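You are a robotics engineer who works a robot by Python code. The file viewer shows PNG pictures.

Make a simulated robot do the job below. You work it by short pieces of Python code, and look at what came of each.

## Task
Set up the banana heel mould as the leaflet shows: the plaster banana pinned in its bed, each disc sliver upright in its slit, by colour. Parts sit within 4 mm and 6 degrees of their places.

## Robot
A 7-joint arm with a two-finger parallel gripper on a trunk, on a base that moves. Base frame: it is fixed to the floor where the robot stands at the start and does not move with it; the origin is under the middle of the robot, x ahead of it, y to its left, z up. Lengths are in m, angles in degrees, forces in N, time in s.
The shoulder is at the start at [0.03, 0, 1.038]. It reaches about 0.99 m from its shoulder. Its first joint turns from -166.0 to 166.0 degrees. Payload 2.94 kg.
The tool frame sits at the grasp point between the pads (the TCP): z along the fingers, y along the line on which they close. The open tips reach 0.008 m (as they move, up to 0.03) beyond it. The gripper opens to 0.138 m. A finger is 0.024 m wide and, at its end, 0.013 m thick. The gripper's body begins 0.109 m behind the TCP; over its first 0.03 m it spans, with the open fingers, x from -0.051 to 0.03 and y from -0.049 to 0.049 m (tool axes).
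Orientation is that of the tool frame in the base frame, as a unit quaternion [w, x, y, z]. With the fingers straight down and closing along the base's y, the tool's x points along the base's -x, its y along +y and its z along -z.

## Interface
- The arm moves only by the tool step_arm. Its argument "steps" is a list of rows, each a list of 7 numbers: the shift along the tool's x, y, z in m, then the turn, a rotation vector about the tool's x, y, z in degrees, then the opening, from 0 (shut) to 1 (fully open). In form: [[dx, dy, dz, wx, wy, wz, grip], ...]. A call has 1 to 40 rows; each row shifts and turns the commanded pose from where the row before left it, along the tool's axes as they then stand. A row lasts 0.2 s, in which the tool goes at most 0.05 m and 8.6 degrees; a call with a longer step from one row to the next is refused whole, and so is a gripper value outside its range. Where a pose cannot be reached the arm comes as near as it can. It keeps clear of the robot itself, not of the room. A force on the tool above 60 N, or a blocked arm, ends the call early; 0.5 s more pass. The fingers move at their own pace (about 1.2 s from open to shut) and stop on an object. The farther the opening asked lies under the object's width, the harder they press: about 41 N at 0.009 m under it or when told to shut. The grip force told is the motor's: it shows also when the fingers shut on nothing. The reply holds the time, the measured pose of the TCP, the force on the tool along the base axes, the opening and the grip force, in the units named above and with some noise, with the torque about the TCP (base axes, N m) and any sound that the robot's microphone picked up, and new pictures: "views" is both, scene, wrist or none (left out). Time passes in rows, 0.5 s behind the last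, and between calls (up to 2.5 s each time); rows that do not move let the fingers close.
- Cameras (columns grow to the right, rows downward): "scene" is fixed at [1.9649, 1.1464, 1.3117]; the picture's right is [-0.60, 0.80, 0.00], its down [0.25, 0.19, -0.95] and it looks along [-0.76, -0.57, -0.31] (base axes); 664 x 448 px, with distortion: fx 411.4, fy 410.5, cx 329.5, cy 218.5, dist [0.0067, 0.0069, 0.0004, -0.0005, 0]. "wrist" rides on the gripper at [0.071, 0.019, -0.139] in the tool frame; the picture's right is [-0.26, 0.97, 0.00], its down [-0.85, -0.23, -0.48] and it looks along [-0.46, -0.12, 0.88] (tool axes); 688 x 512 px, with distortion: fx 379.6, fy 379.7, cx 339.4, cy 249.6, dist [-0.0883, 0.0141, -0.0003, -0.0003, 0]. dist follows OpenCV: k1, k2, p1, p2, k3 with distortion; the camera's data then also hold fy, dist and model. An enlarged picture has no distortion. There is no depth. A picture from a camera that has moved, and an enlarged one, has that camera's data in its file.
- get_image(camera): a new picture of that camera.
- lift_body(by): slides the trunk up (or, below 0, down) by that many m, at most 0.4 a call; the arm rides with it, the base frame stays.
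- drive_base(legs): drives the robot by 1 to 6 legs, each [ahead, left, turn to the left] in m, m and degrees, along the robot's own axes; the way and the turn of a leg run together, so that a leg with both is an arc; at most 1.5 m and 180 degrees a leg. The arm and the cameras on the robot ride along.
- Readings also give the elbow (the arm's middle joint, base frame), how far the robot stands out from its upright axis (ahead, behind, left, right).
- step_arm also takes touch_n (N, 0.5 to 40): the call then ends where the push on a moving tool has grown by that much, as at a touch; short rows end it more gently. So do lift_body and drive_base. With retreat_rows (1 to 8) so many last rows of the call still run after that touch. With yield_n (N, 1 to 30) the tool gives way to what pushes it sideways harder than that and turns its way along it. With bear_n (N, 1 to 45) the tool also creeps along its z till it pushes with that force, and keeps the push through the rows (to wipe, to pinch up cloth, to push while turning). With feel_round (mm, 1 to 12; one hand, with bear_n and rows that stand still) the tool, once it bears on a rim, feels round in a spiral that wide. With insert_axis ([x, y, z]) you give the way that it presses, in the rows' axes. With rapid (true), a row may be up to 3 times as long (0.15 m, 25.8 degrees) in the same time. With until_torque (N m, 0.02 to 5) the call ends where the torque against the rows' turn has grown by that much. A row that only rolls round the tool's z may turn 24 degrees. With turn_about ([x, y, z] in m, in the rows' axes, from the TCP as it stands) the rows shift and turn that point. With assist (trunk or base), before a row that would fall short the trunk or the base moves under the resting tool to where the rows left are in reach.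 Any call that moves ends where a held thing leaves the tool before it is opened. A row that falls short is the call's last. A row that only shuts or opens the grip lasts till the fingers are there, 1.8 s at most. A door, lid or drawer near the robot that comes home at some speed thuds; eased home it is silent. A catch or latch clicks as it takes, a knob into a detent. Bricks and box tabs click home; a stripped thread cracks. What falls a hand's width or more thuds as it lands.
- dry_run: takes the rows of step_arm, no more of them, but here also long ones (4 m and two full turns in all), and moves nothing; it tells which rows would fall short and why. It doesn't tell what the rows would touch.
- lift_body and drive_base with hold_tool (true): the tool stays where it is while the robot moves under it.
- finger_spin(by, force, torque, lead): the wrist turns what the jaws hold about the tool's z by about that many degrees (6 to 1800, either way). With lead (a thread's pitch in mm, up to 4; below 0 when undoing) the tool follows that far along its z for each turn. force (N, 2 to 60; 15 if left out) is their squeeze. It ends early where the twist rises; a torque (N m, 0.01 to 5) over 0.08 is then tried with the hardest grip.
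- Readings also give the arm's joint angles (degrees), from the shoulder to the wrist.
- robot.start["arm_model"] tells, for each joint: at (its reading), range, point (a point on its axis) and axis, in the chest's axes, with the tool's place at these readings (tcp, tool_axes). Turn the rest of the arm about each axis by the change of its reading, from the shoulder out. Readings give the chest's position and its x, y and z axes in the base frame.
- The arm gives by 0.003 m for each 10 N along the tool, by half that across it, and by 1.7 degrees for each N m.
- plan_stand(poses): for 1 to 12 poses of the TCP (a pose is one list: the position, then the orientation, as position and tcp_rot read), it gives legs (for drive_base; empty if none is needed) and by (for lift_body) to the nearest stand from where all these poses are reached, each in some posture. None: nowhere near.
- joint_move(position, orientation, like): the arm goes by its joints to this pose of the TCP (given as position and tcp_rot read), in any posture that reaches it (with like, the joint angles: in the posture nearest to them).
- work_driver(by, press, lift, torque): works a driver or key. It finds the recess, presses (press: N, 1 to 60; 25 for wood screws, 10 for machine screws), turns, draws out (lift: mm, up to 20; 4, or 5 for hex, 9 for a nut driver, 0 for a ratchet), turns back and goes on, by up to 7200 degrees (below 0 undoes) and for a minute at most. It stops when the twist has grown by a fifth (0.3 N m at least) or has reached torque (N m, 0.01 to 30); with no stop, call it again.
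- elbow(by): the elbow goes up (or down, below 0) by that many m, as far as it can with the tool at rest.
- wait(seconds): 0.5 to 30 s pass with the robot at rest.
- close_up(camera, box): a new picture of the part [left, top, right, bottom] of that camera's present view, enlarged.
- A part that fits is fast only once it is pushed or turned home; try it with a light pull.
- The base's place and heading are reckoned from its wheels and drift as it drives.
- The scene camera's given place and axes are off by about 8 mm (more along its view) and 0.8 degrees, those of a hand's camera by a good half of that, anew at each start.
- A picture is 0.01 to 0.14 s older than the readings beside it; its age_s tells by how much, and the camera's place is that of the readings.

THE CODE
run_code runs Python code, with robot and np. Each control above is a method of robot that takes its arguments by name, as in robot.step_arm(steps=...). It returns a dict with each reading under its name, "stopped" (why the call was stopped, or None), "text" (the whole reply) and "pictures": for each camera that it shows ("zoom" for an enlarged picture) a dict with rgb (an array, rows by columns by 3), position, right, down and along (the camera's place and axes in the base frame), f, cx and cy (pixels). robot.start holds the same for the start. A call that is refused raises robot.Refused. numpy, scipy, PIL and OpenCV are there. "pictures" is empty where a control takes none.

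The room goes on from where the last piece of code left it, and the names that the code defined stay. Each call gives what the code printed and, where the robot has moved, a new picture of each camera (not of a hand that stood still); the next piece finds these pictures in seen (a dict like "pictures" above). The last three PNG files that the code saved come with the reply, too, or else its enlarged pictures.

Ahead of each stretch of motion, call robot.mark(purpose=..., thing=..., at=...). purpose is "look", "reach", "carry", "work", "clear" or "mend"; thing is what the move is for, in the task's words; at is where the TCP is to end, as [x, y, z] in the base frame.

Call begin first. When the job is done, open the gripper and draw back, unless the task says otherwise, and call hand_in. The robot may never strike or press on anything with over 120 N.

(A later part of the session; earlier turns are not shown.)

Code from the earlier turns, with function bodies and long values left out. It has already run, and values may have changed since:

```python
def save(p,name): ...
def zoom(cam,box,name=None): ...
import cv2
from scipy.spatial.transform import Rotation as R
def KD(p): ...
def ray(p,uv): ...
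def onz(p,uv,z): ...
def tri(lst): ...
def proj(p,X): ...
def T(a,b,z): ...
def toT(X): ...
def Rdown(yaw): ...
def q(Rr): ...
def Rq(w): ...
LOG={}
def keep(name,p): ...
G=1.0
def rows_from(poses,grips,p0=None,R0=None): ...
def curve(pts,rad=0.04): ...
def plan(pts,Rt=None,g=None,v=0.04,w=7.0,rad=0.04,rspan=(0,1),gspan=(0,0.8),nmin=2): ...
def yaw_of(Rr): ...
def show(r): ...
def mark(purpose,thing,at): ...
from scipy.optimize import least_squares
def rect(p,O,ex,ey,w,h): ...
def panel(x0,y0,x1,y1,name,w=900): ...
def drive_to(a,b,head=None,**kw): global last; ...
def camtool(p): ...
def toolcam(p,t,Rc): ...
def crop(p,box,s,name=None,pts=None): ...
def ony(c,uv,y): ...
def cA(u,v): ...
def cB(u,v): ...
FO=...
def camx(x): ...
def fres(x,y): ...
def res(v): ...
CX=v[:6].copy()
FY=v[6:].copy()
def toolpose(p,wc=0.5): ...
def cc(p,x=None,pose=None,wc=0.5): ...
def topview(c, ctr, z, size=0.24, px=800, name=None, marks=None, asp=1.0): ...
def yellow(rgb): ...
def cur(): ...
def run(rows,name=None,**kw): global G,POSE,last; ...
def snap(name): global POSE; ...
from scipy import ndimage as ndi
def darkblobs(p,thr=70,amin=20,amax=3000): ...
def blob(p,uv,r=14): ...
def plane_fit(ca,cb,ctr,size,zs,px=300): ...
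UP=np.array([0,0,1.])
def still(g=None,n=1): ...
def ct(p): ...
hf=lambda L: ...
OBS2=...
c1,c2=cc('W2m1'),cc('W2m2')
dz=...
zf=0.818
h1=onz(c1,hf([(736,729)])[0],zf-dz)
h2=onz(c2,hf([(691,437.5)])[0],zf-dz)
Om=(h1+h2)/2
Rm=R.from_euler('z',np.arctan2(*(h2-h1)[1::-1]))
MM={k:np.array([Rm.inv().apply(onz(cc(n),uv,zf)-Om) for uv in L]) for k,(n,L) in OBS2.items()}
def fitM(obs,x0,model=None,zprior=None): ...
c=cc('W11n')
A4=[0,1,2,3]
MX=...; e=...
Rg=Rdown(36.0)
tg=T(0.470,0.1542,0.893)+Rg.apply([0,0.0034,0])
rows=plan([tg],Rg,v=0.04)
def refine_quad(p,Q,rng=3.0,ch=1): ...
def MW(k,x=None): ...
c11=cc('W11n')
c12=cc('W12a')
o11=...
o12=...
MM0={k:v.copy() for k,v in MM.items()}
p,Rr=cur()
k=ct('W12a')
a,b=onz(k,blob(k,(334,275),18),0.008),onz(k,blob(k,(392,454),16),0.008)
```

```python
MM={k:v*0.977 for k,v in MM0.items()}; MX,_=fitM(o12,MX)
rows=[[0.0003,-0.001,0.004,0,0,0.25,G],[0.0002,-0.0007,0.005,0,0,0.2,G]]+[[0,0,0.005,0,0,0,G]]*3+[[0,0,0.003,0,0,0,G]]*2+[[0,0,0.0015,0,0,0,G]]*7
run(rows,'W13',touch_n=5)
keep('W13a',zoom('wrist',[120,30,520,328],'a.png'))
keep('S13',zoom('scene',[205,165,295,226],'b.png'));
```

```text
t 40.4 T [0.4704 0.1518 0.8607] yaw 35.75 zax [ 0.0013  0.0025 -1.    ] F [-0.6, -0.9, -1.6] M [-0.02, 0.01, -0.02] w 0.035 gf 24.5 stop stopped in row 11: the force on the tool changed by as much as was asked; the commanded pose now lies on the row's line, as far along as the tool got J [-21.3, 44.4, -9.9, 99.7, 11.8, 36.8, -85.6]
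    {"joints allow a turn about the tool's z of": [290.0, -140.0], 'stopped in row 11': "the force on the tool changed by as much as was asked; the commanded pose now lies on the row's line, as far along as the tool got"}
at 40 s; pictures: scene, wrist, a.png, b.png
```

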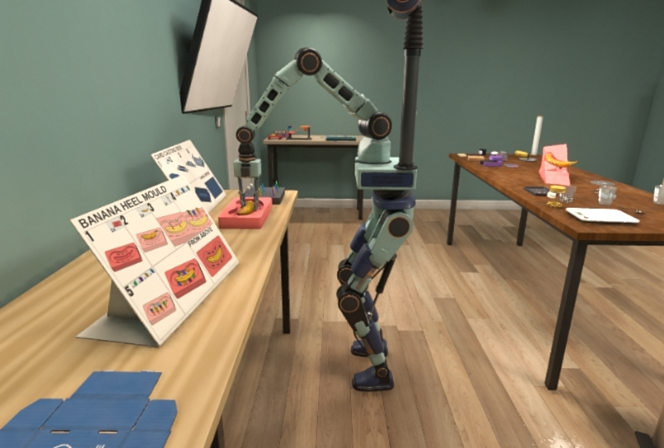

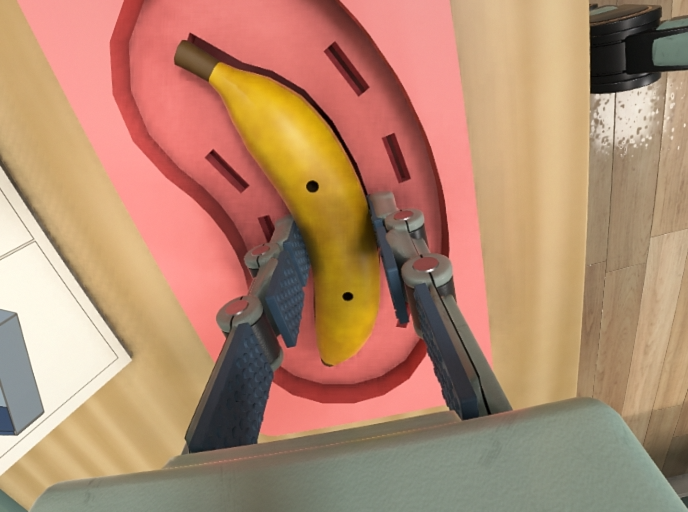

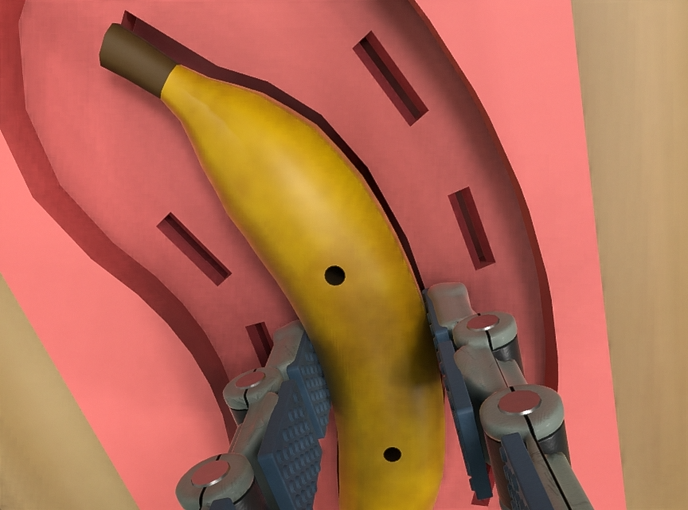

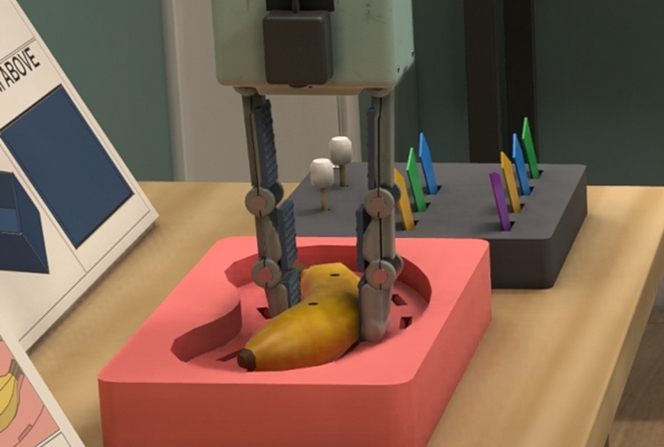

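```python
def auto_obs(c,keys,x=None,rng=5):
    return [(c,k,A4,refine_quad(c,refine_quad(c,proj(c,MW(k,x)),rng),2)) for k in keys]
def fit6(obs,x0,tilt_sd=None):
    def f(x):
        out=[]
        for c,k,idx,L in obs:
            P=(R.from_rotvec([x[4],x[5],0],degrees=True)*R.from_euler('z',x[3],degrees=True)).apply(MM[k][idx])+x[:3]; out+=list(((proj(c,P)-np.array(L))*1000/c['f']).ravel())
        if tilt_sd: out+=[x[4]/tilt_sd*0.4,x[5]/tilt_sd*0.4]
        return out
    s=least_squares(f,np.r_[x0[:4],0,0],x_scale=[1e-3,1e-3,1e-3,1,1,1]); return s.x,np.sqrt(np.mean(s.fun**2))
c13=cc('W13a')
o13=[(c13,'F0',A4,refine_quad(c13,[(352,44),(371,30),(428,111),(411,126)])),(c13,'F1',A4,refine_quad(c13,[(448,194),(469,186),(495,262),(476,269)])),(c13,'B0',A4,refine_quad(c13,[(156,224),(171,212),(232,273),(217,286)])),(c13,'stem',[0],[(125,10)]),(c13,'B1',[0,1],[(245.5,326),(263.5,321.5)]),(c13,'F3',[2,3],[(488,506),(472,504)])]
p,Rr=cur()
x,e=fitM(o13,MX); print(toT(x[:3]),x[3],e,Rr.inv().apply(x[:3]-p),yaw_of(Rr))
x,e=fit6(o13,MX); print(toT(x[:3]),x[3:],e,Rr.inv().apply(x[:3]-p))
x,e=fit6(o12,MX); print(toT(x[:3]),x[3:],e)
k=ct('W13a'); a,b=onz(k,blob(k,(334,275),18),0.0068),onz(k,blob(k,(392,454),16),0.0068); print(a,b)
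```

```text
[0.4691 0.1548 0.8267] 36.0483329576992 0.9715228051836234 [ 0.001  -0.0029  0.0338] 35.72645323710779
[0.4691 0.1548 0.8267] [36.0642  0.1595 -0.1487] 0.9274534006128204 [ 0.001  -0.0029  0.0338]
[0.4691 0.1543 0.8268] [36.0921  0.4675 -0.979 ] 0.6380369095143578
[ 0.03   -0.0033  0.0068] [-0.0287 -0.003   0.0068]
at 40 s; pictures: none, as the robot has not moved
```

```python
MX,_=fitM(o12+o13,MX)
mark('clear','plaster banana',cur()[0])
g=0.048/0.138
run([[0,0,0.0005,0,0,0,G]]+still(g,1),'W14')
keep('W14a',zoom('wrist',[120,30,520,328],'a.png'))
c=cc('W14a'); x,e=fitM(auto_obs(c,['F0','F1','B0']),MX); print(toT(x[:3]),x[3],e)
def toM(X,x=None): x=MX if x is None else x; return R.from_euler('z',x[3],degrees=True).inv().apply(np.array(X)-x[:3])
for uv in [(334,275),(392,454)]: print(toM(onz(c,blob(c,uv,20),x[2]+0.026),x)*1e3)
print(MM['holes']*1e3)
keep('S14',zoom('scene',[212,175,292,229])); crop(LOG['S14'],[0,0,664,447],2,'b.png');
```

```text
t 41.0 T [0.4704 0.1519 0.8606] yaw 35.75 zax [ 0.0013  0.0025 -1.    ] F [-0.6, 0.2, 1.3] M [-0.06, 0.0, 0.01] w 0.0479 gf 0.0 stop None J [-21.3, 44.5, -9.9, 99.7, 11.7, 36.8, -85.6]
    {"joints allow a turn about the tool's z of": [290.0, -140.0]}
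[0.4691 0.1549 0.8266] 35.988441444428524 0.3398224846809845
[-29.1798   0.6708  26.    ]
[28.2021  0.7136 26.    ]
[[-29.2811   0.      -9.6096]
 [ 29.2811   0.      -9.6096]]
at 41 s; pictures: scene, wrist, a.png, b.png
```

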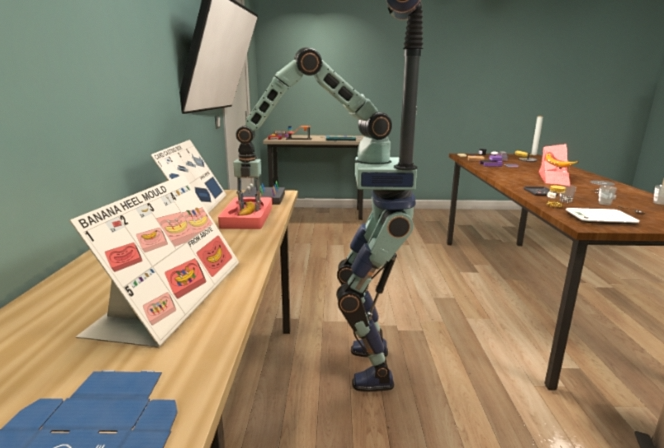

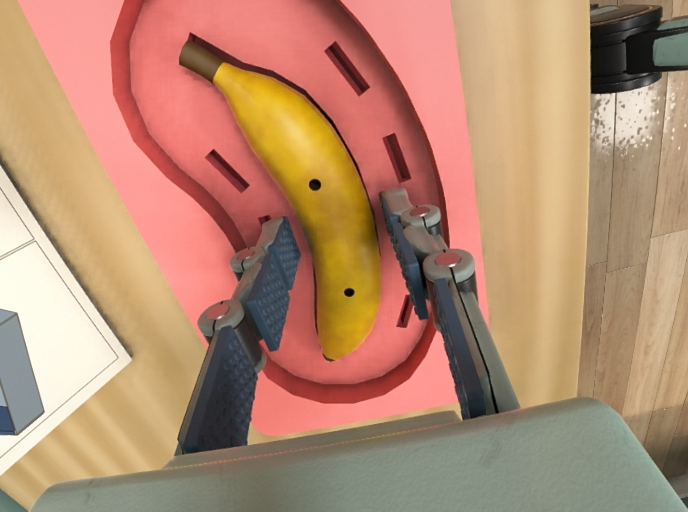

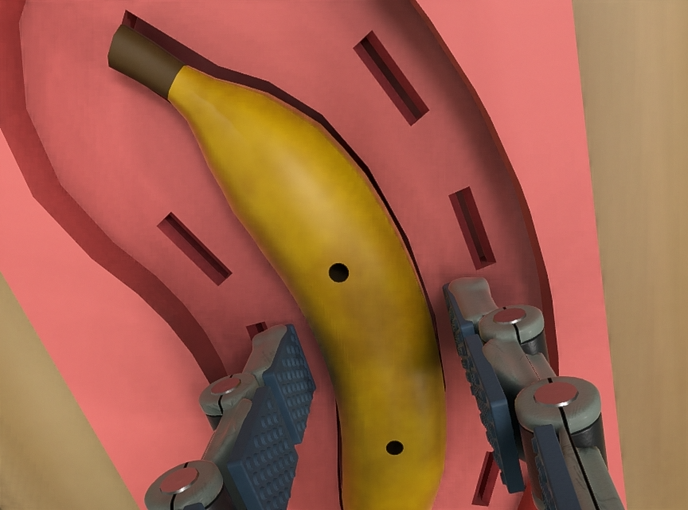

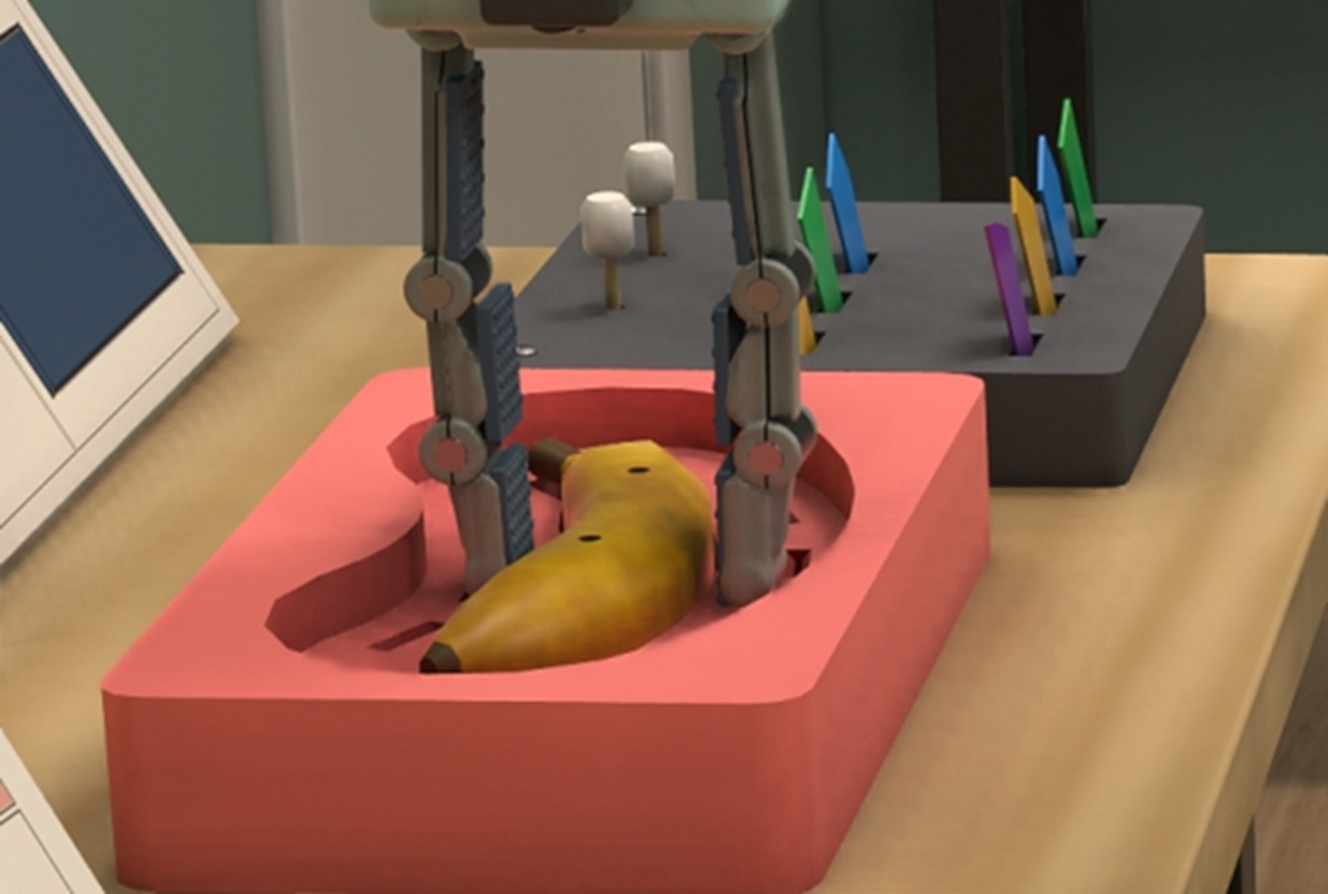

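```python
crop(LOG['S12'],[160,250,460,400],4,'a.png')
keep('S14t',zoom('scene',[226,186,276,220])); crop(LOG['S14t'],[0,0,664,447],2,'b.png')
keep('W14f',zoom('wrist',[185,160,495,390])); crop(LOG['W14f'],[0,0,688,510],2,'c.png');
```

```text
at 41 s; pictures: a.png, b.png, c.png
```

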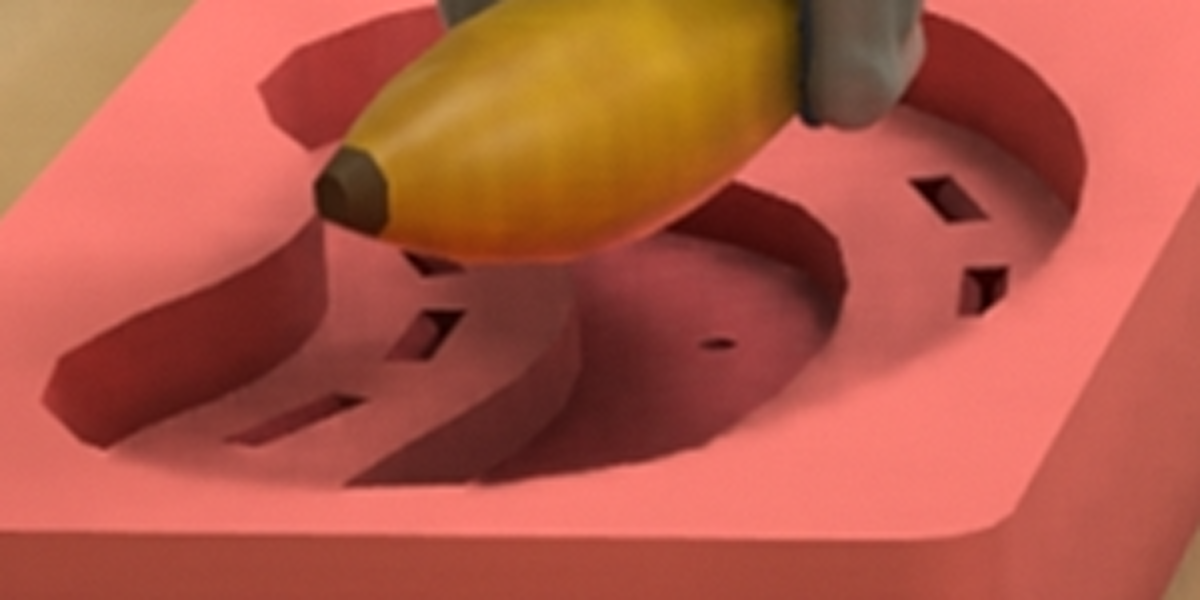

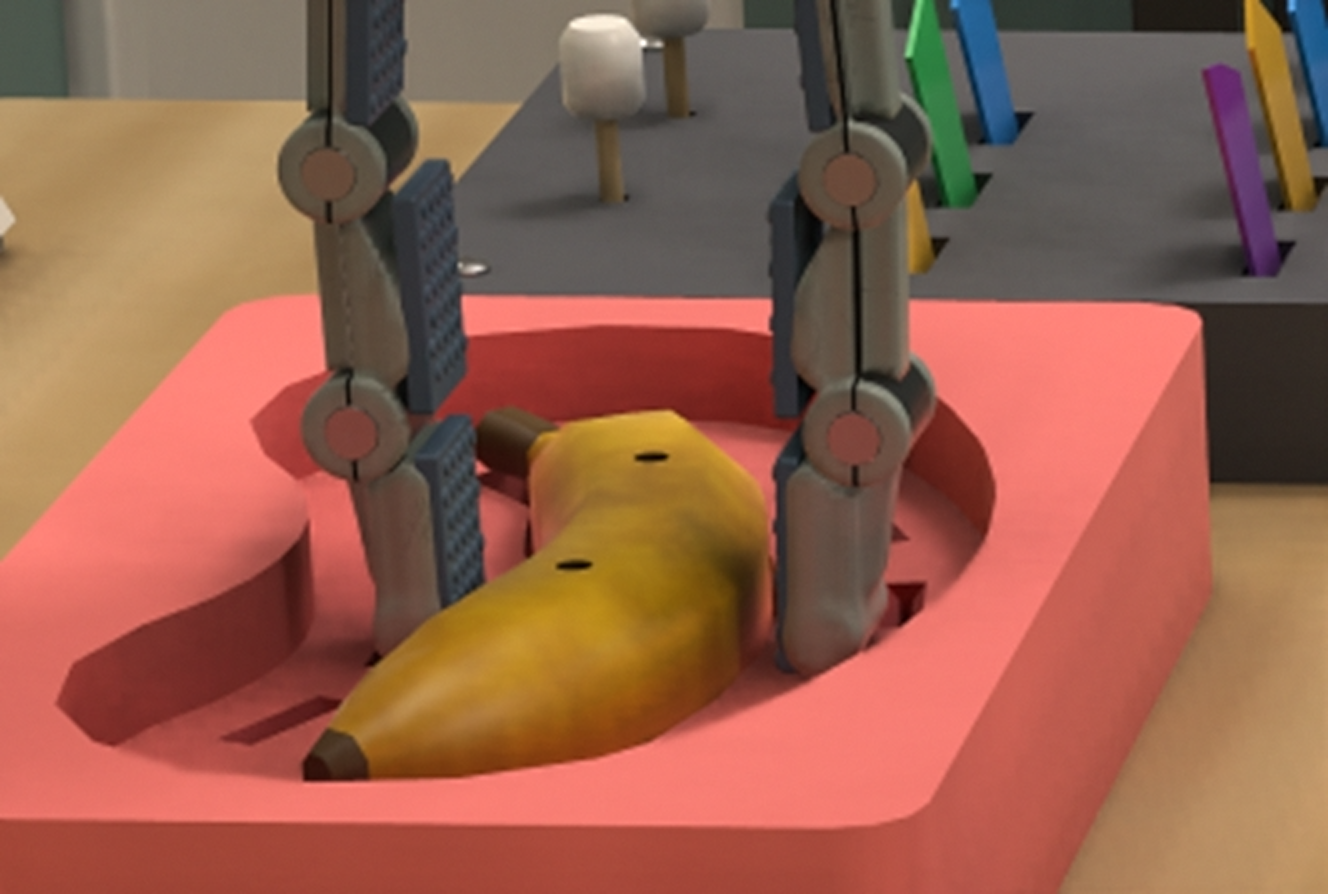

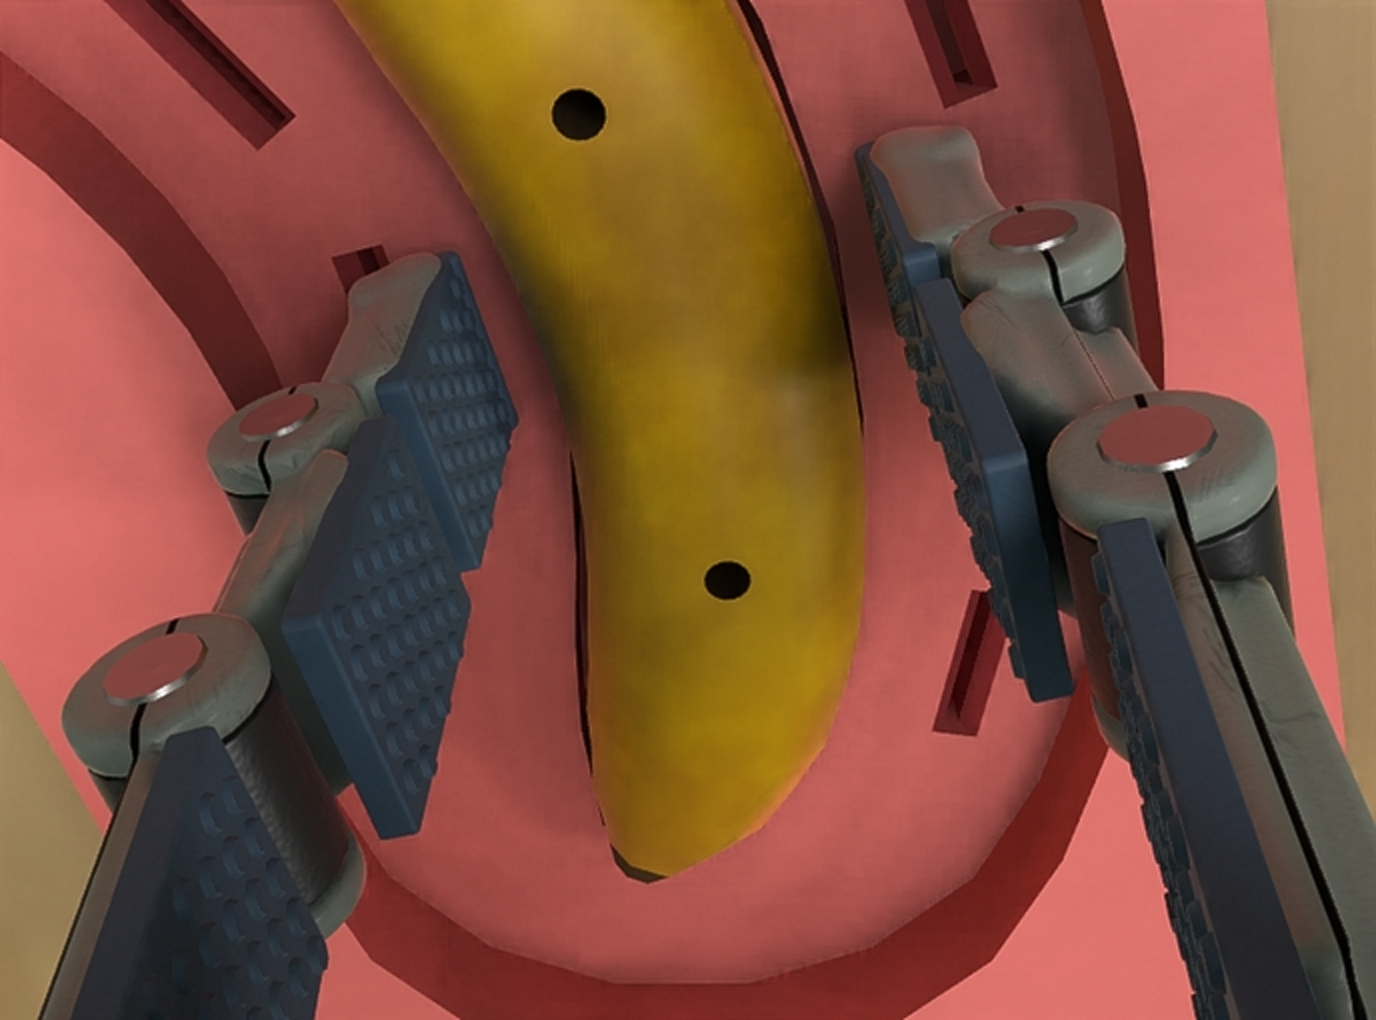

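```python
def cS(u,v): return (160+(u+.5)/4-.5,250+(v+.5)/4-.5)
SO=[('F0',A4,[cS(908,179),cS(948,175),cS(992,219),cS(948,223)]),('F1',A4,[cS(964,267),cS(1009,266),cS(1004,314),cS(958,316)]),('B1',A4,[cS(423,310),cS(468,310),cS(429,360),cS(383,360)]),('B2',A4,[cS(333,392),cS(372,400),cS(261,446),cS(218,440)]),('holes',[0],[cS(717,344)])]
def scam(p,x=None):
    if isinstance(p,str): p=LOG[p]
    x=SX if x is None else x
    Rc=R.from_rotvec(x[3:6],degrees=True)*R.from_matrix(np.array([p['right'],p['down'],p['along']]).T); return toolcam(p,np.array(p['position'])+x[:3]*1e-3,Rc)
cw=cc('W14f')
pairs=[(hf([(579,114)])[0],hf([(651,457)])[0]),(hf([(727,580)])[0],hf([(574,565)])[0])]
def f(x):
    c=scam('S12',x); out=[]
    for k,idx,L in SO: out+=list((proj(c,MW(k)[idx])-L).ravel()/0.5)
    return np.r_[out,x[:3]/12,x[3:]/1.0]
s=least_squares(f,np.zeros(6)); SX=s.x; print(SX,np.round(s.fun,1))
cs=scam('S14t'); p,Rr=cur()
for a,b in pairs: X,e=tri([(cw,a),(cs,b)]); print('hole',toM(X)*1e3,e[0])
def onx(c,uv,x):
    o,d=ray(c,uv); o=Rr.inv().apply(o-p); d=Rr.inv().apply(d); return (o+d*(x-o[0])/d[0])*1e3
for n,a,b,xx in [('Ldist',(278,415),(351,433),0.013),('Rdist',(1033,229),(853,439),0.013),('Lprox',(154,666),(329,175),0.0133),('Rprox',(1157,437),(849,180),0.0133),('Rtip',(855,150),(777,668),0.0118)]:
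    print(n,onx(cw,hf([a])[0],xx),onx(cs,hf([b])[0],-xx))
print('floor',Rr.inv().apply(MX[:3]-p)*1e3)
cs=scam('S14')
for n,uv in [('pin1',(615,308)),('pin2',(657,255)),('purple',(1025,345))]: print(n,toT(onz(cs,hf([uv])[0],0.827)))
print(toT(onz(cc('W1tray'),(507,182),0.827)))
```

```text
[ 8.541   8.3601 -5.5207  0.0183  0.409   0.2839] [-0.8  0.4  0.8  0.1  0.2  0.2 -0.3  0.6 -0.3 -0.4  0.4 -0.5  0.3  0.3 -0.1  0.2 -0.4 -0.6 -0.6 -0.4  0.4  0.4 -0.   0.2  0.5  0.3  0.5 -0.7 -1.1
  0.5  0.4  0.4  0.1 -1.1  0.7  0.7 -0.5  0.   0.4  0.3]
hole [-27.9829  -0.0406  21.9944] 4.349205454285492e-05
hole [30.8577 -0.0338 21.9714] 9.38331014870705e-05
Ldist [ 13.     -37.2965  -6.528 ] [-13.     -38.5905  -3.376 ]
Rdist [13.     37.1861 -6.5327] [-13.      37.078   -3.1842]
Lprox [ 13.3    -38.1932 -46.3315] [-13.3    -39.2932 -43.3744]
Rprox [ 13.3     38.3385 -46.4444] [-13.3     38.4919 -43.3336]
Rtip [11.8    23.5448 28.2102] [-11.8     23.5443  33.2501]
floor [ 1.011  -2.5208 33.8785]
pin1 [0.201  0.2099 0.827 ]
pin2 [0.14  0.21  0.827]
purple [0.2378 0.0895 0.827 ]
[0.2424 0.0905 0.827 ]
at 41 s; pictures: none, as the robot has not moved
```

```python
F_=LOG['W14f']; h_=lambda u,v:hf([(u,v)])[0]
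FO=FO[:31]+[(F_,2,0,1,-1,h_(455,250)),(F_,2,0,-1,-1,h_(520,420)),(F_,2,1,1,-1,h_(411,379)),(F_,2,1,-1,-1,h_(481,568)),(F_,2,2,1,-1,h_(397,415)),(F_,2,2,-1,-1,h_(472,603)),(F_,2,3,1,-1,h_(318,619)),(F_,2,3,-1,-1,h_(420,835)),(F_,2,4,1,-1,h_(278,415)),(F_,2,5,1,-1,h_(154,666)),
(F_,2,0,1,1,h_(853,148)),(F_,2,1,1,1,h_(902,252)),(F_,2,2,1,1,h_(915,287)),(F_,2,3,1,1,h_(981,462)),(F_,2,3,-1,1,h_(1033,703)),(F_,2,4,1,1,h_(1033,228)),(F_,2,5,1,1,h_(1157,436))]
SF=[(4,-1,(351,433)),(4,1,(853,439)),(5,-1,(329,175)),(5,1,(849,180)),(0,1,(777,668))]
o14=auto_obs(cc('W14a'),['F0','F1','B0'])+[(cc('W14f'),'F3',[0,2,3],hf([(972,589),(978,737),(932,732)])),(cc('W14f'),'B1',[0,1],hf([(332,256),(381,245)]))]
VO={'W11':[('W11n',)+o[1:] for o in o11],'W12':[('W12a',)+o[1:] for o in o12],'W14':[('W14a',)+o[1:] for o in o14[:3]]+[('W14f',)+o[1:] for o in o14[3:]]}
VN=list(VO)
def Fpt(y,s,k):
    F=y[:18].reshape(6,3); st=np.vstack([[0,0,0],y[18:].reshape(-1,3)]); return F[0]+R.from_euler('x',st[s,2],degrees=True).apply(F[k]-F[0])+[0,st[s,0],st[s,1]]
def gres(v):
    x=v[:6]; y=v[6:30]; mx=np.r_[MX[:3]+v[30:33]*1e-3,MX[3]+v[33]]; sc=1+v[34]*0.01; sx=v[35:41]
    out=fres(x,y); out[-4]=(y[1]-69.3)/0.7
    out+=[(y[21]+45.05)/0.2,y[23]/1.0,(Fpt(y,2,0)[2]-29.3)/0.5]
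    poses={}
    W=lambda k,idx: R.from_euler('z',mx[3],degrees=True).apply(MM[k][idx]*sc)+mx[:3]
    for i,n in enumerate(VN):
        d=v[41+6*i:47+6*i]; p0,R0=toolpose(LOG[n],0.4); pose=(p0+d[:3]*1e-3,R.from_rotvec(d[3:],degrees=True)*R0); poses[n]=pose
        out+=list(d[:3]/0.6)+list(d[3:]/0.12)
        for pn,k,idx,L in VO[n]: out+=list((proj(cc(pn,x,pose),W(k,idx))-L).ravel()/0.5)
    c=scam('S12',sx)
    for k,idx,L in SO: out+=list((proj(c,W(k,idx))-L).ravel()/0.5)
    c=scam('S14t',sx); p,Rr=poses['W14']
    for k,sy,uv in SF: out+=list((proj(c,p+Rr.apply(Fpt(y,2,k)*[-1,sy,1]*1e-3))[0]-h_(*uv))/(0.7 if k else 2))
    out.append(((p+Rr.apply(Fpt(y,2,0)*[0,0,1e-3]))[2]-mx[2]-0.0002)/0.0005)
    return np.r_[out,x[:3]/5,x[3:]/0.4,sx[:3]/15,sx[3:]/1]
v0=np.r_[CX,FY[:21],-45,21,0,np.zeros(5),SX,np.zeros(18)]
s=least_squares(gres,v0,loss='soft_l1',f_scale=1.5); v=s.x; sd=np.sqrt(np.diag(np.linalg.inv(s.jac.T@s.jac)))
print('cam',v[:6],sd[:6]); print(v[6:24].reshape(6,3),v[24:30]); print('mould',v[30:35],sd[30:35]); print('scene',v[35:41]); print(v[41:].reshape(-1,6)); print(np.sqrt(np.mean(s.fun**2)),np.round(s.fun[-24:],1))
```

```text
cam [ 6.3369  1.7875 -9.6914 -0.3795  0.3591 -0.0824] [0.3226 0.2078 0.672  0.057  0.0966 0.0453]
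[[ 11.9083  69.101    8.0622]
 [ 11.8948  70.5092 -23.9129]
 [ 11.5572  70.4523 -30.9623]
 [ 11.7447  71.3472 -63.9601]
 [ 13.1844  82.5713 -28.0721]
 [ 13.0938  83.5698 -67.8304]] [-34.8992  19.5983   0.0982 -45.195   21.1168   0.2574]
mould [-1.6897 -0.7361  3.5343 -0.0355 -0.9063] [0.4604 0.4215 0.7102 0.0861 0.2396]
scene [-2.7748  0.6399 -3.9904  0.0538  0.3772  0.3732]
[[ 0.5484  0.3361 -0.1734  0.0097 -0.0675  0.0327]
 [-0.1173 -0.2732  0.0772 -0.0357  0.0625 -0.0442]
 [-0.3769 -0.0546  0.1002 -0.0495 -0.0225 -0.0037]]
0.7809966008536617 [-1.2  0.6  0.5  0.6  0.1 -1.1 -0.3  0.  -0.  -0.2 -0.2  2.2  1.3  0.4 -1.9 -0.9  0.9 -0.2 -0.2  0.  -0.3  0.1  0.4  0.4]
at 41 s; pictures: none, as the robot has not moved
```

```python
CX=v[:6].copy(); FY=v[6:30].copy(); MX=np.r_[MX[:3]+v[30:33]*1e-3,MX[3]+v[33]]; MM={k:m*(1+v[34]*0.01) for k,m in MM.items()}; SX=v[35:41].copy()
d=v[53:59]; p0,R0=toolpose(LOG['W14'],0.4); P14=(p0+d[:3]*1e-3,R.from_rotvec(d[3:],degrees=True)*R0)
for a,b in pairs: X,e=tri([(cc('W14f',pose=P14),a),(scam('S14t'),b)]); print('hole',toM(X)*1e3,e[0])
print(MM['holes']*1e3,toT(MX[:3]),MX[3])
cs=scam('S14')
for zz in (0.827,0.83):
  for n,uv in [('pin1',(615,308)),('pin2',(657,255)),('purple',(1025,345))]: print(n,toT(onz(cs,hf([uv])[0],zz)))
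  print(toT(onz(cc('W1tray'),(507,182),zz)))
p,_=cur(); tg=T(0.195,0.203,0.945)
rows=plan([p+0.085*UP,tg],Rdown(36),g=0.04/0.138,v=0.04,rad=0.045,gspan=(0.3,1))
print(len(rows),robot.dry_run(steps=rows)['text'])
```

```text
hole [-27.6555   0.0763  21.8449] 6.573544149454865e-05
hole [30.5209  0.1284 21.7956] 9.846285290247106e-06
[[-29.0157   0.      -9.5225]
 [ 29.0157   0.      -9.5225]] [0.4673 0.1542 0.8301] 35.99403964039815
pin1 [0.1885 0.2122 0.827 ]
pin2 [0.1277 0.2123 0.827 ]
purple [0.2249 0.0918 0.827 ]
[0.2425 0.0903 0.827 ]
pin1 [0.2    0.2097 0.83  ]
pin2 [0.1395 0.2099 0.83  ]
purple [0.2362 0.0901 0.83  ]
[0.2424 0.0873 0.83  ]
12 every row is in reach
at 41 s; pictures: scene, wrist
```

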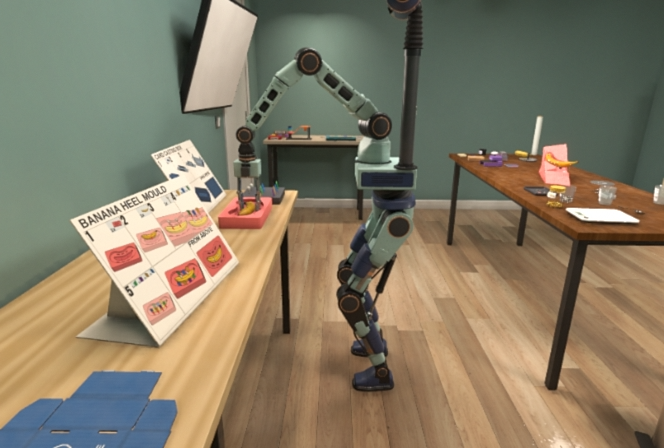

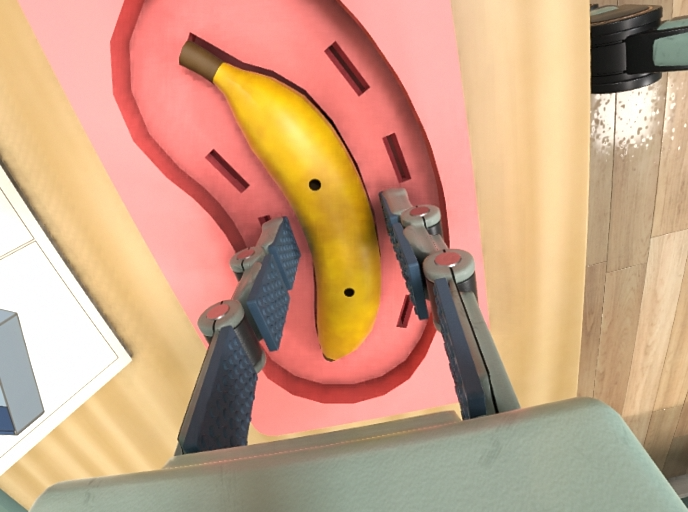

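```python
p,_=cur(); tg=T(0.202,0.209,0.935)
rows=plan([p+0.085*UP,tg],Rdown(36),g=0.036/0.138,v=0.04,rad=0.045,gspan=(0.3,1))
mark('reach','pin',T(0.202,0.209,0.876))
run(rows+still(rows[-1][6]),'W15')
keep('W15a',zoom('wrist',[230,20,630,317],'a.png'))
keep('S15',zoom('scene',[236,172,292,210],'b.png'));
```

```text
t 43.7 T [0.2018 0.2082 0.9347] yaw 35.89 zax [ 0.0038  0.0012 -1.    ] F [0.2, -1.4, 0.6] M [0.03, 0.03, 0.02] w 0.036 gf 0.0 stop None J [7.5, 44.5, -11.1, 83.6, 10.0, 52.8, -111.8]
    {"joints allow a turn about the tool's z of": [320.0, -100.0]}
at 44 s; pictures: scene, wrist, a.png, b.png
```

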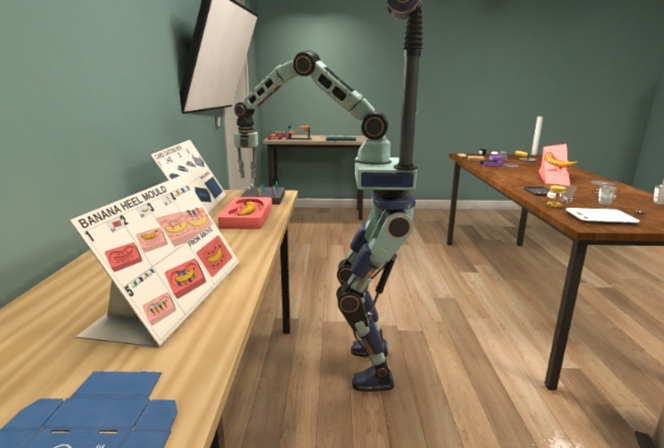

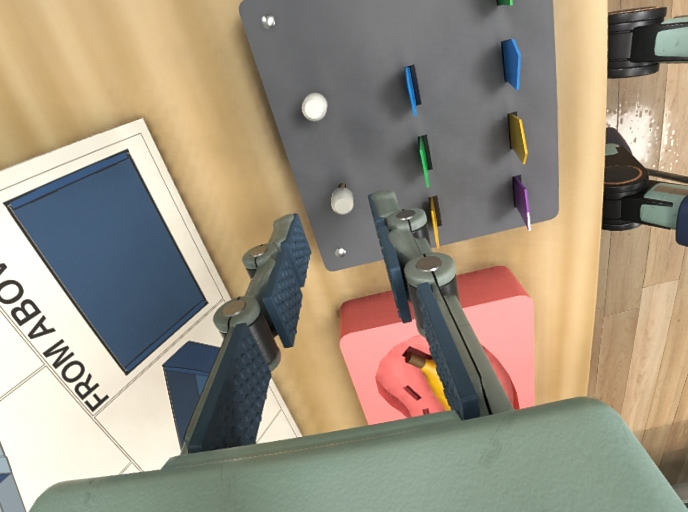

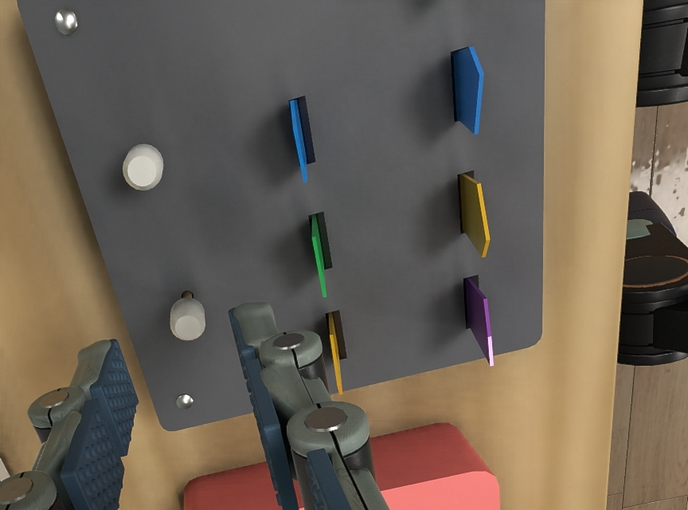

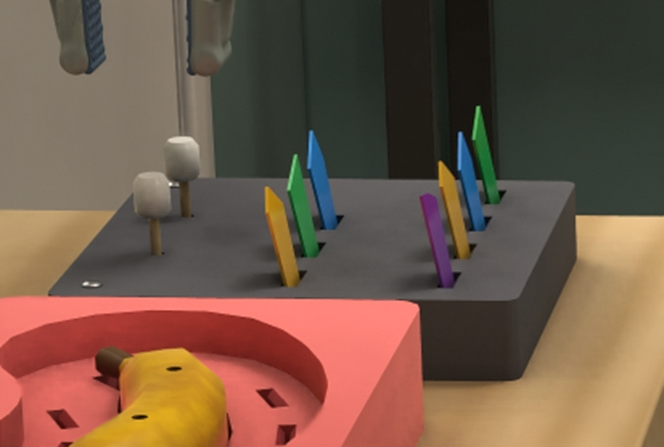

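```python
keep('W15p',zoom('wrist',[260,55,500,233])); crop(LOG['W15p'],[0,0,688,510],2,'a.png')
keep('W15s',zoom('wrist',[330,0,670,252])); crop(LOG['W15s'],[100,0,560,510],2,'c.png')
crop(LOG['S15'],[30,80,600,320],2,'b.png');
```

```text
at 44 s; pictures: a.png, c.png, b.png
```

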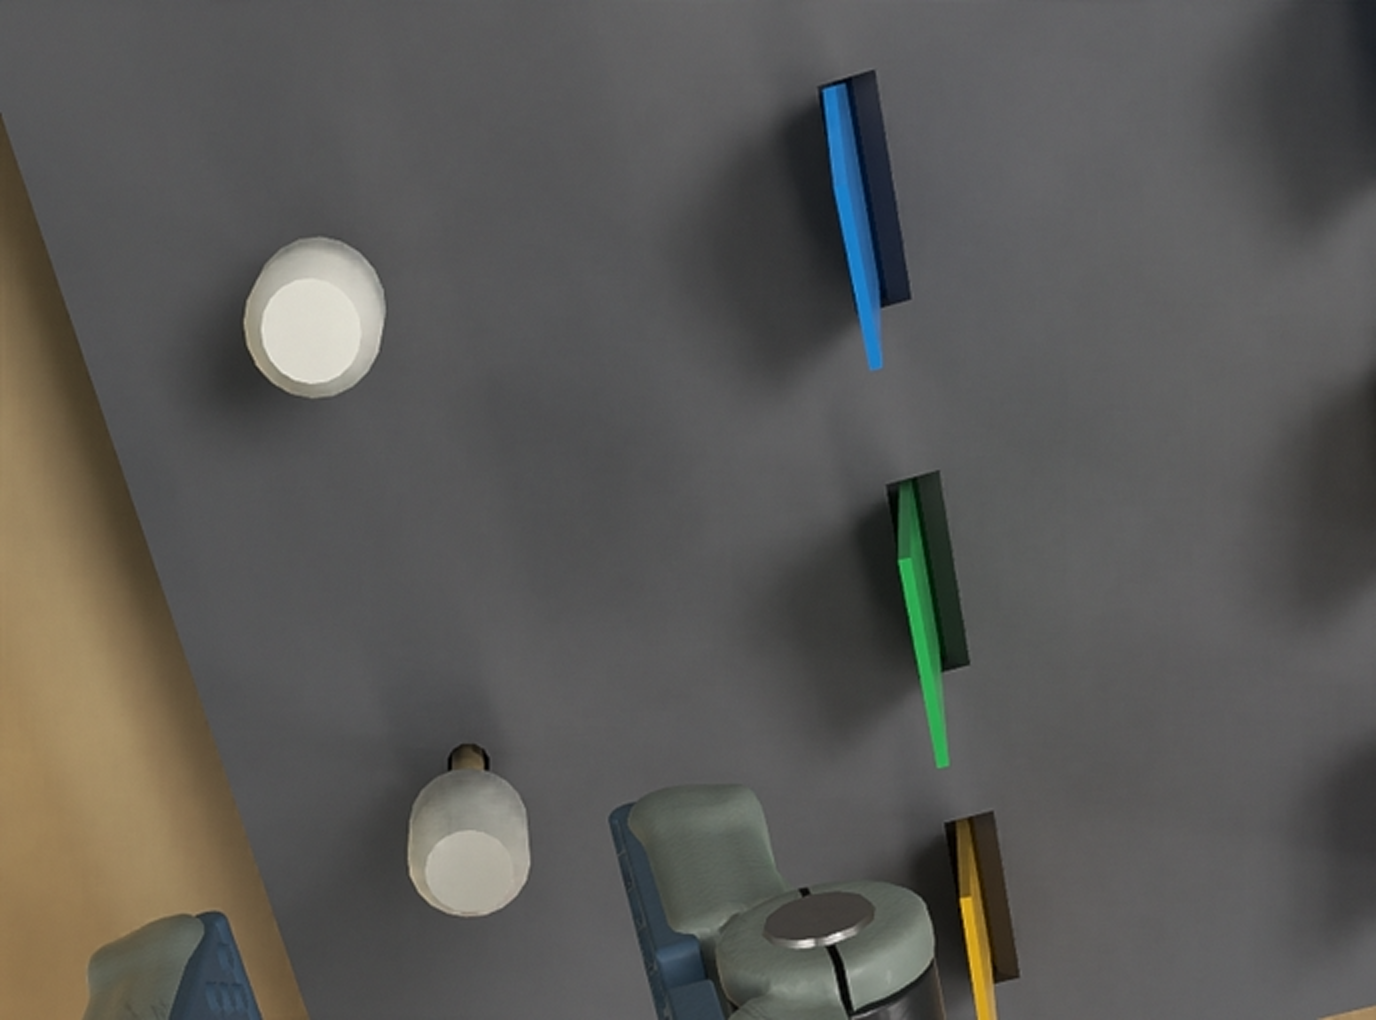

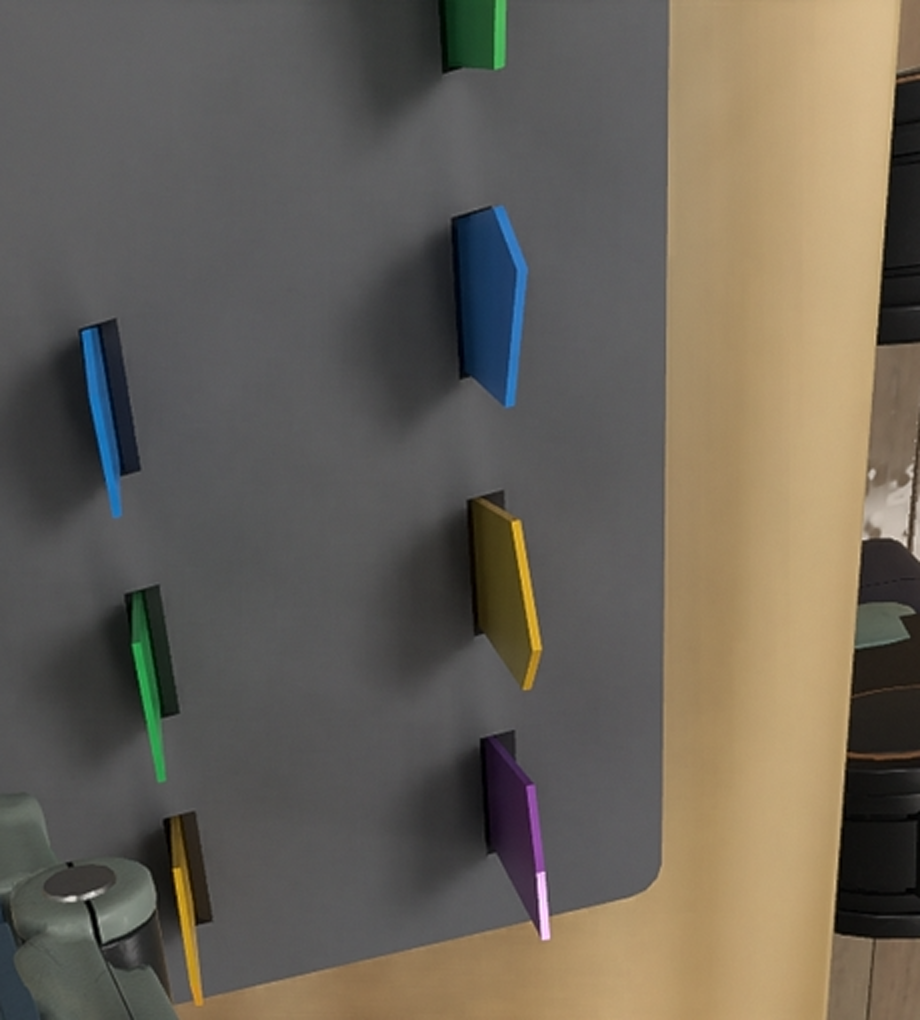

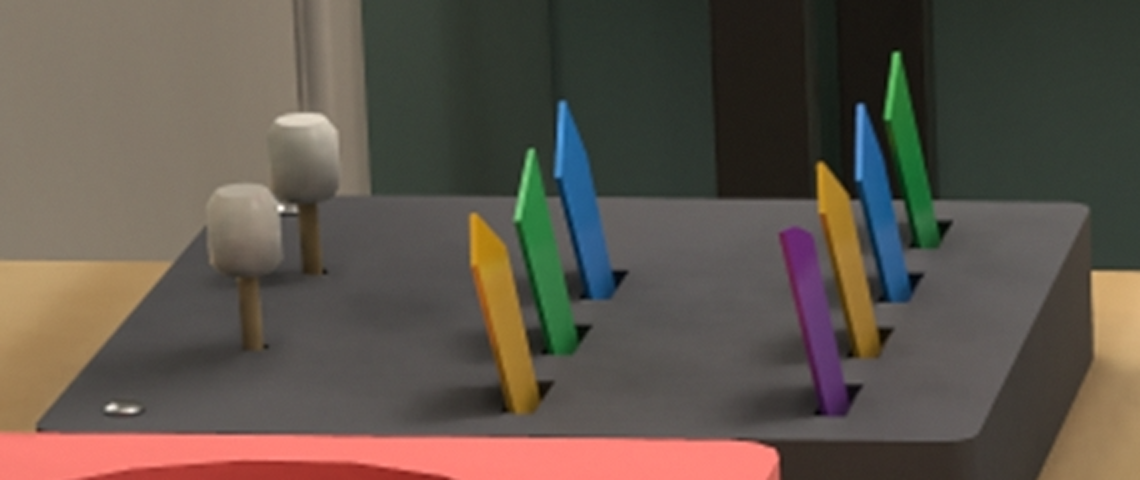

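```python
sB=lambda u,v:(30+(u+.5)/2-.5,80+(v+.5)/2-.5); wC=lambda u,v:(100+(u+.5)/2-.5,(v+.5)/2-.5)
cp,cs,cq=cc('W15p'),scam('S15'),cc('W15s'); PT={}
for n,c,a,b in [('pin1top',cp,h_(470,871),sB(243,190)),('pin2top',cp,h_(311,331),sB(302,119)),('pin1hole',cp,h_(468,762),sB(255,346)),
 ('bB peak',cp,h_(841,188),sB(563,100)),('bB near',cp,h_(876,369),sB(560,177)),('bB slotfar',cp,h_(875,69),sB(630,270)),('bB slotnear',cp,h_(911,298),sB(614,298)),
 ('gB peak',cp,h_(904,559),sB(531,148)),('gB near',cp,h_(942,767),sB(518,221)),('gB slotfar',cp,h_(939,470),sB(593,324)),('gB slotnear',cp,h_(970,664),sB(577,353)),
 ('aB far',cp,h_(966,898),sB(502,243)),('aB slotfar',cp,h_(993,810),sB(555,381)),('aB slotnear',cp,h_(1019,977),sB(537,412)),('aB near',cq,wC(199,1004),sB(475,265)),
 ('p slotfar',cq,wC(514,730),sB(864,385)),('p near',cq,wC(545,939),sB(784,234)),('aF slotfar',cq,wC(503,490),sB(895,328)),('aF peak',cq,wC(537,650),sB(821,162)),('aF near',cq,wC(527,688),sB(822,207)),('bF peak',cq,wC(522,268),sB(860,103)),('bF near',cq,wC(510,405),sB(858,180)),('gF near',cq,wC(499,68),sB(888,120))]:
    X,e=tri([(c,a),(cs,b)]); PT[n]=onz(c,a,X[2]); print(n,toT(PT[n]),'%.4f'%e[0])
p,Rr=cur(); print(toT(p),Rr.apply([0,0,1]))
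for wc in (0,1): pp,RR=toolpose(LOG['W15'],wc); print(toT(pp),yaw_of(RR),RR.apply([0,0,1]))
print('head dia',np.linalg.norm(onz(cp,h_(407,850),0.858)-onz(cp,h_(530,850),0.858)),'hole',np.linalg.norm(onz(cp,h_(447,762),0.83)-onz(cp,h_(490,762),0.83)))
d=np.linalg.norm(PT['pin1top']-cs['position']); print('scale mm/px2',(PT['pin1top']-cs['position'])@cs['along']/cs['f']/2*1e3)
```

```text
pin1top [0.2086 0.2066 0.8639] 0.0008
pin2top [0.1489 0.2069 0.8641] 0.0008
pin1hole [0.2067 0.2059 0.8322] 0.0011
bB peak [0.1494 0.1543 0.8687] 0.0008
bB near [0.1686 0.1522 0.8575] 0.0007
bB slotfar [0.1431 0.1432 0.8323] 0.0009
bB slotnear [0.1671 0.1433 0.8325] 0.0005
gB peak [0.1859 0.1542 0.8675] 0.0009
gB near [0.2124 0.1526 0.8593] 0.0008
gB slotfar [0.1868 0.1432 0.8323] 0.0010
gB slotnear [0.2108 0.1432 0.8325] 0.0005
aB far [0.229  0.1524 0.859 ] 0.0010
aB slotfar [0.2305 0.1432 0.8322] 0.0010
aB slotnear [0.2546 0.1433 0.8323] 0.0006
aB near [0.2554 0.153  0.8613] 0.0009
p slotfar [0.2307 0.0836 0.8321] 0.0009
p near [0.2548 0.0945 0.8678] 0.0007
aF slotfar [0.1868 0.0837 0.8322] 0.0009
aF peak [0.2028 0.0949 0.8694] 0.0008
aF near [0.2112 0.0937 0.8625] 0.0008
bF peak [0.1489 0.0949 0.8687] 0.0008
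bF near [0.1683 0.0926 0.8576] 0.0010
gF near [0.1248 0.0931 0.8596] 0.0008
[0.202  0.2075 0.9348] [ 0.0032  0.0018 -1.    ]
[0.2018 0.2082 0.9347] 35.89126055833051 [ 0.0038  0.0012 -1.    ]
[0.2022 0.2069 0.9348] 35.780392012747534 [ 0.0027  0.0024 -1.    ]
head dia 0.014158037623710398 hole 0.0054487129591041334
scale mm/px2 0.19429023889903282
at 44 s; pictures: none, as the robot has not moved
```

```python
tg=T(0.2082,0.2066,0.8785)
rows=plan([tg+0.02*UP,tg],Rdown(36),g=0.03/0.138,v=0.016,rad=0.01,rspan=(0,0.6))
run(rows+still(rows[-1][6]),'W16')
keep('W16p',zoom('wrist',[240,160,440,309],'a.png'))
keep('S16',zoom('scene',[236,172,292,210],'b.png'));
keep('W16t',zoom('wrist',[250,0,670,312],'c.png'));
```

```text
t 45.4 T [0.2079 0.2081 0.878 ] yaw 35.89 zax [-0.0051 -0.0038 -1.    ] F [0.1, 0.0, -0.2] M [-0.02, -0.03, 0.0] w 0.0301 gf 0.1 stop None J [6.3, 49.6, -11.6, 85.1, 11.7, 46.3, -112.3]
    {"joints allow a turn about the tool's z of": [320.0, -100.0]}
at 45 s; pictures: scene, wrist, a.png, b.png, c.png
```

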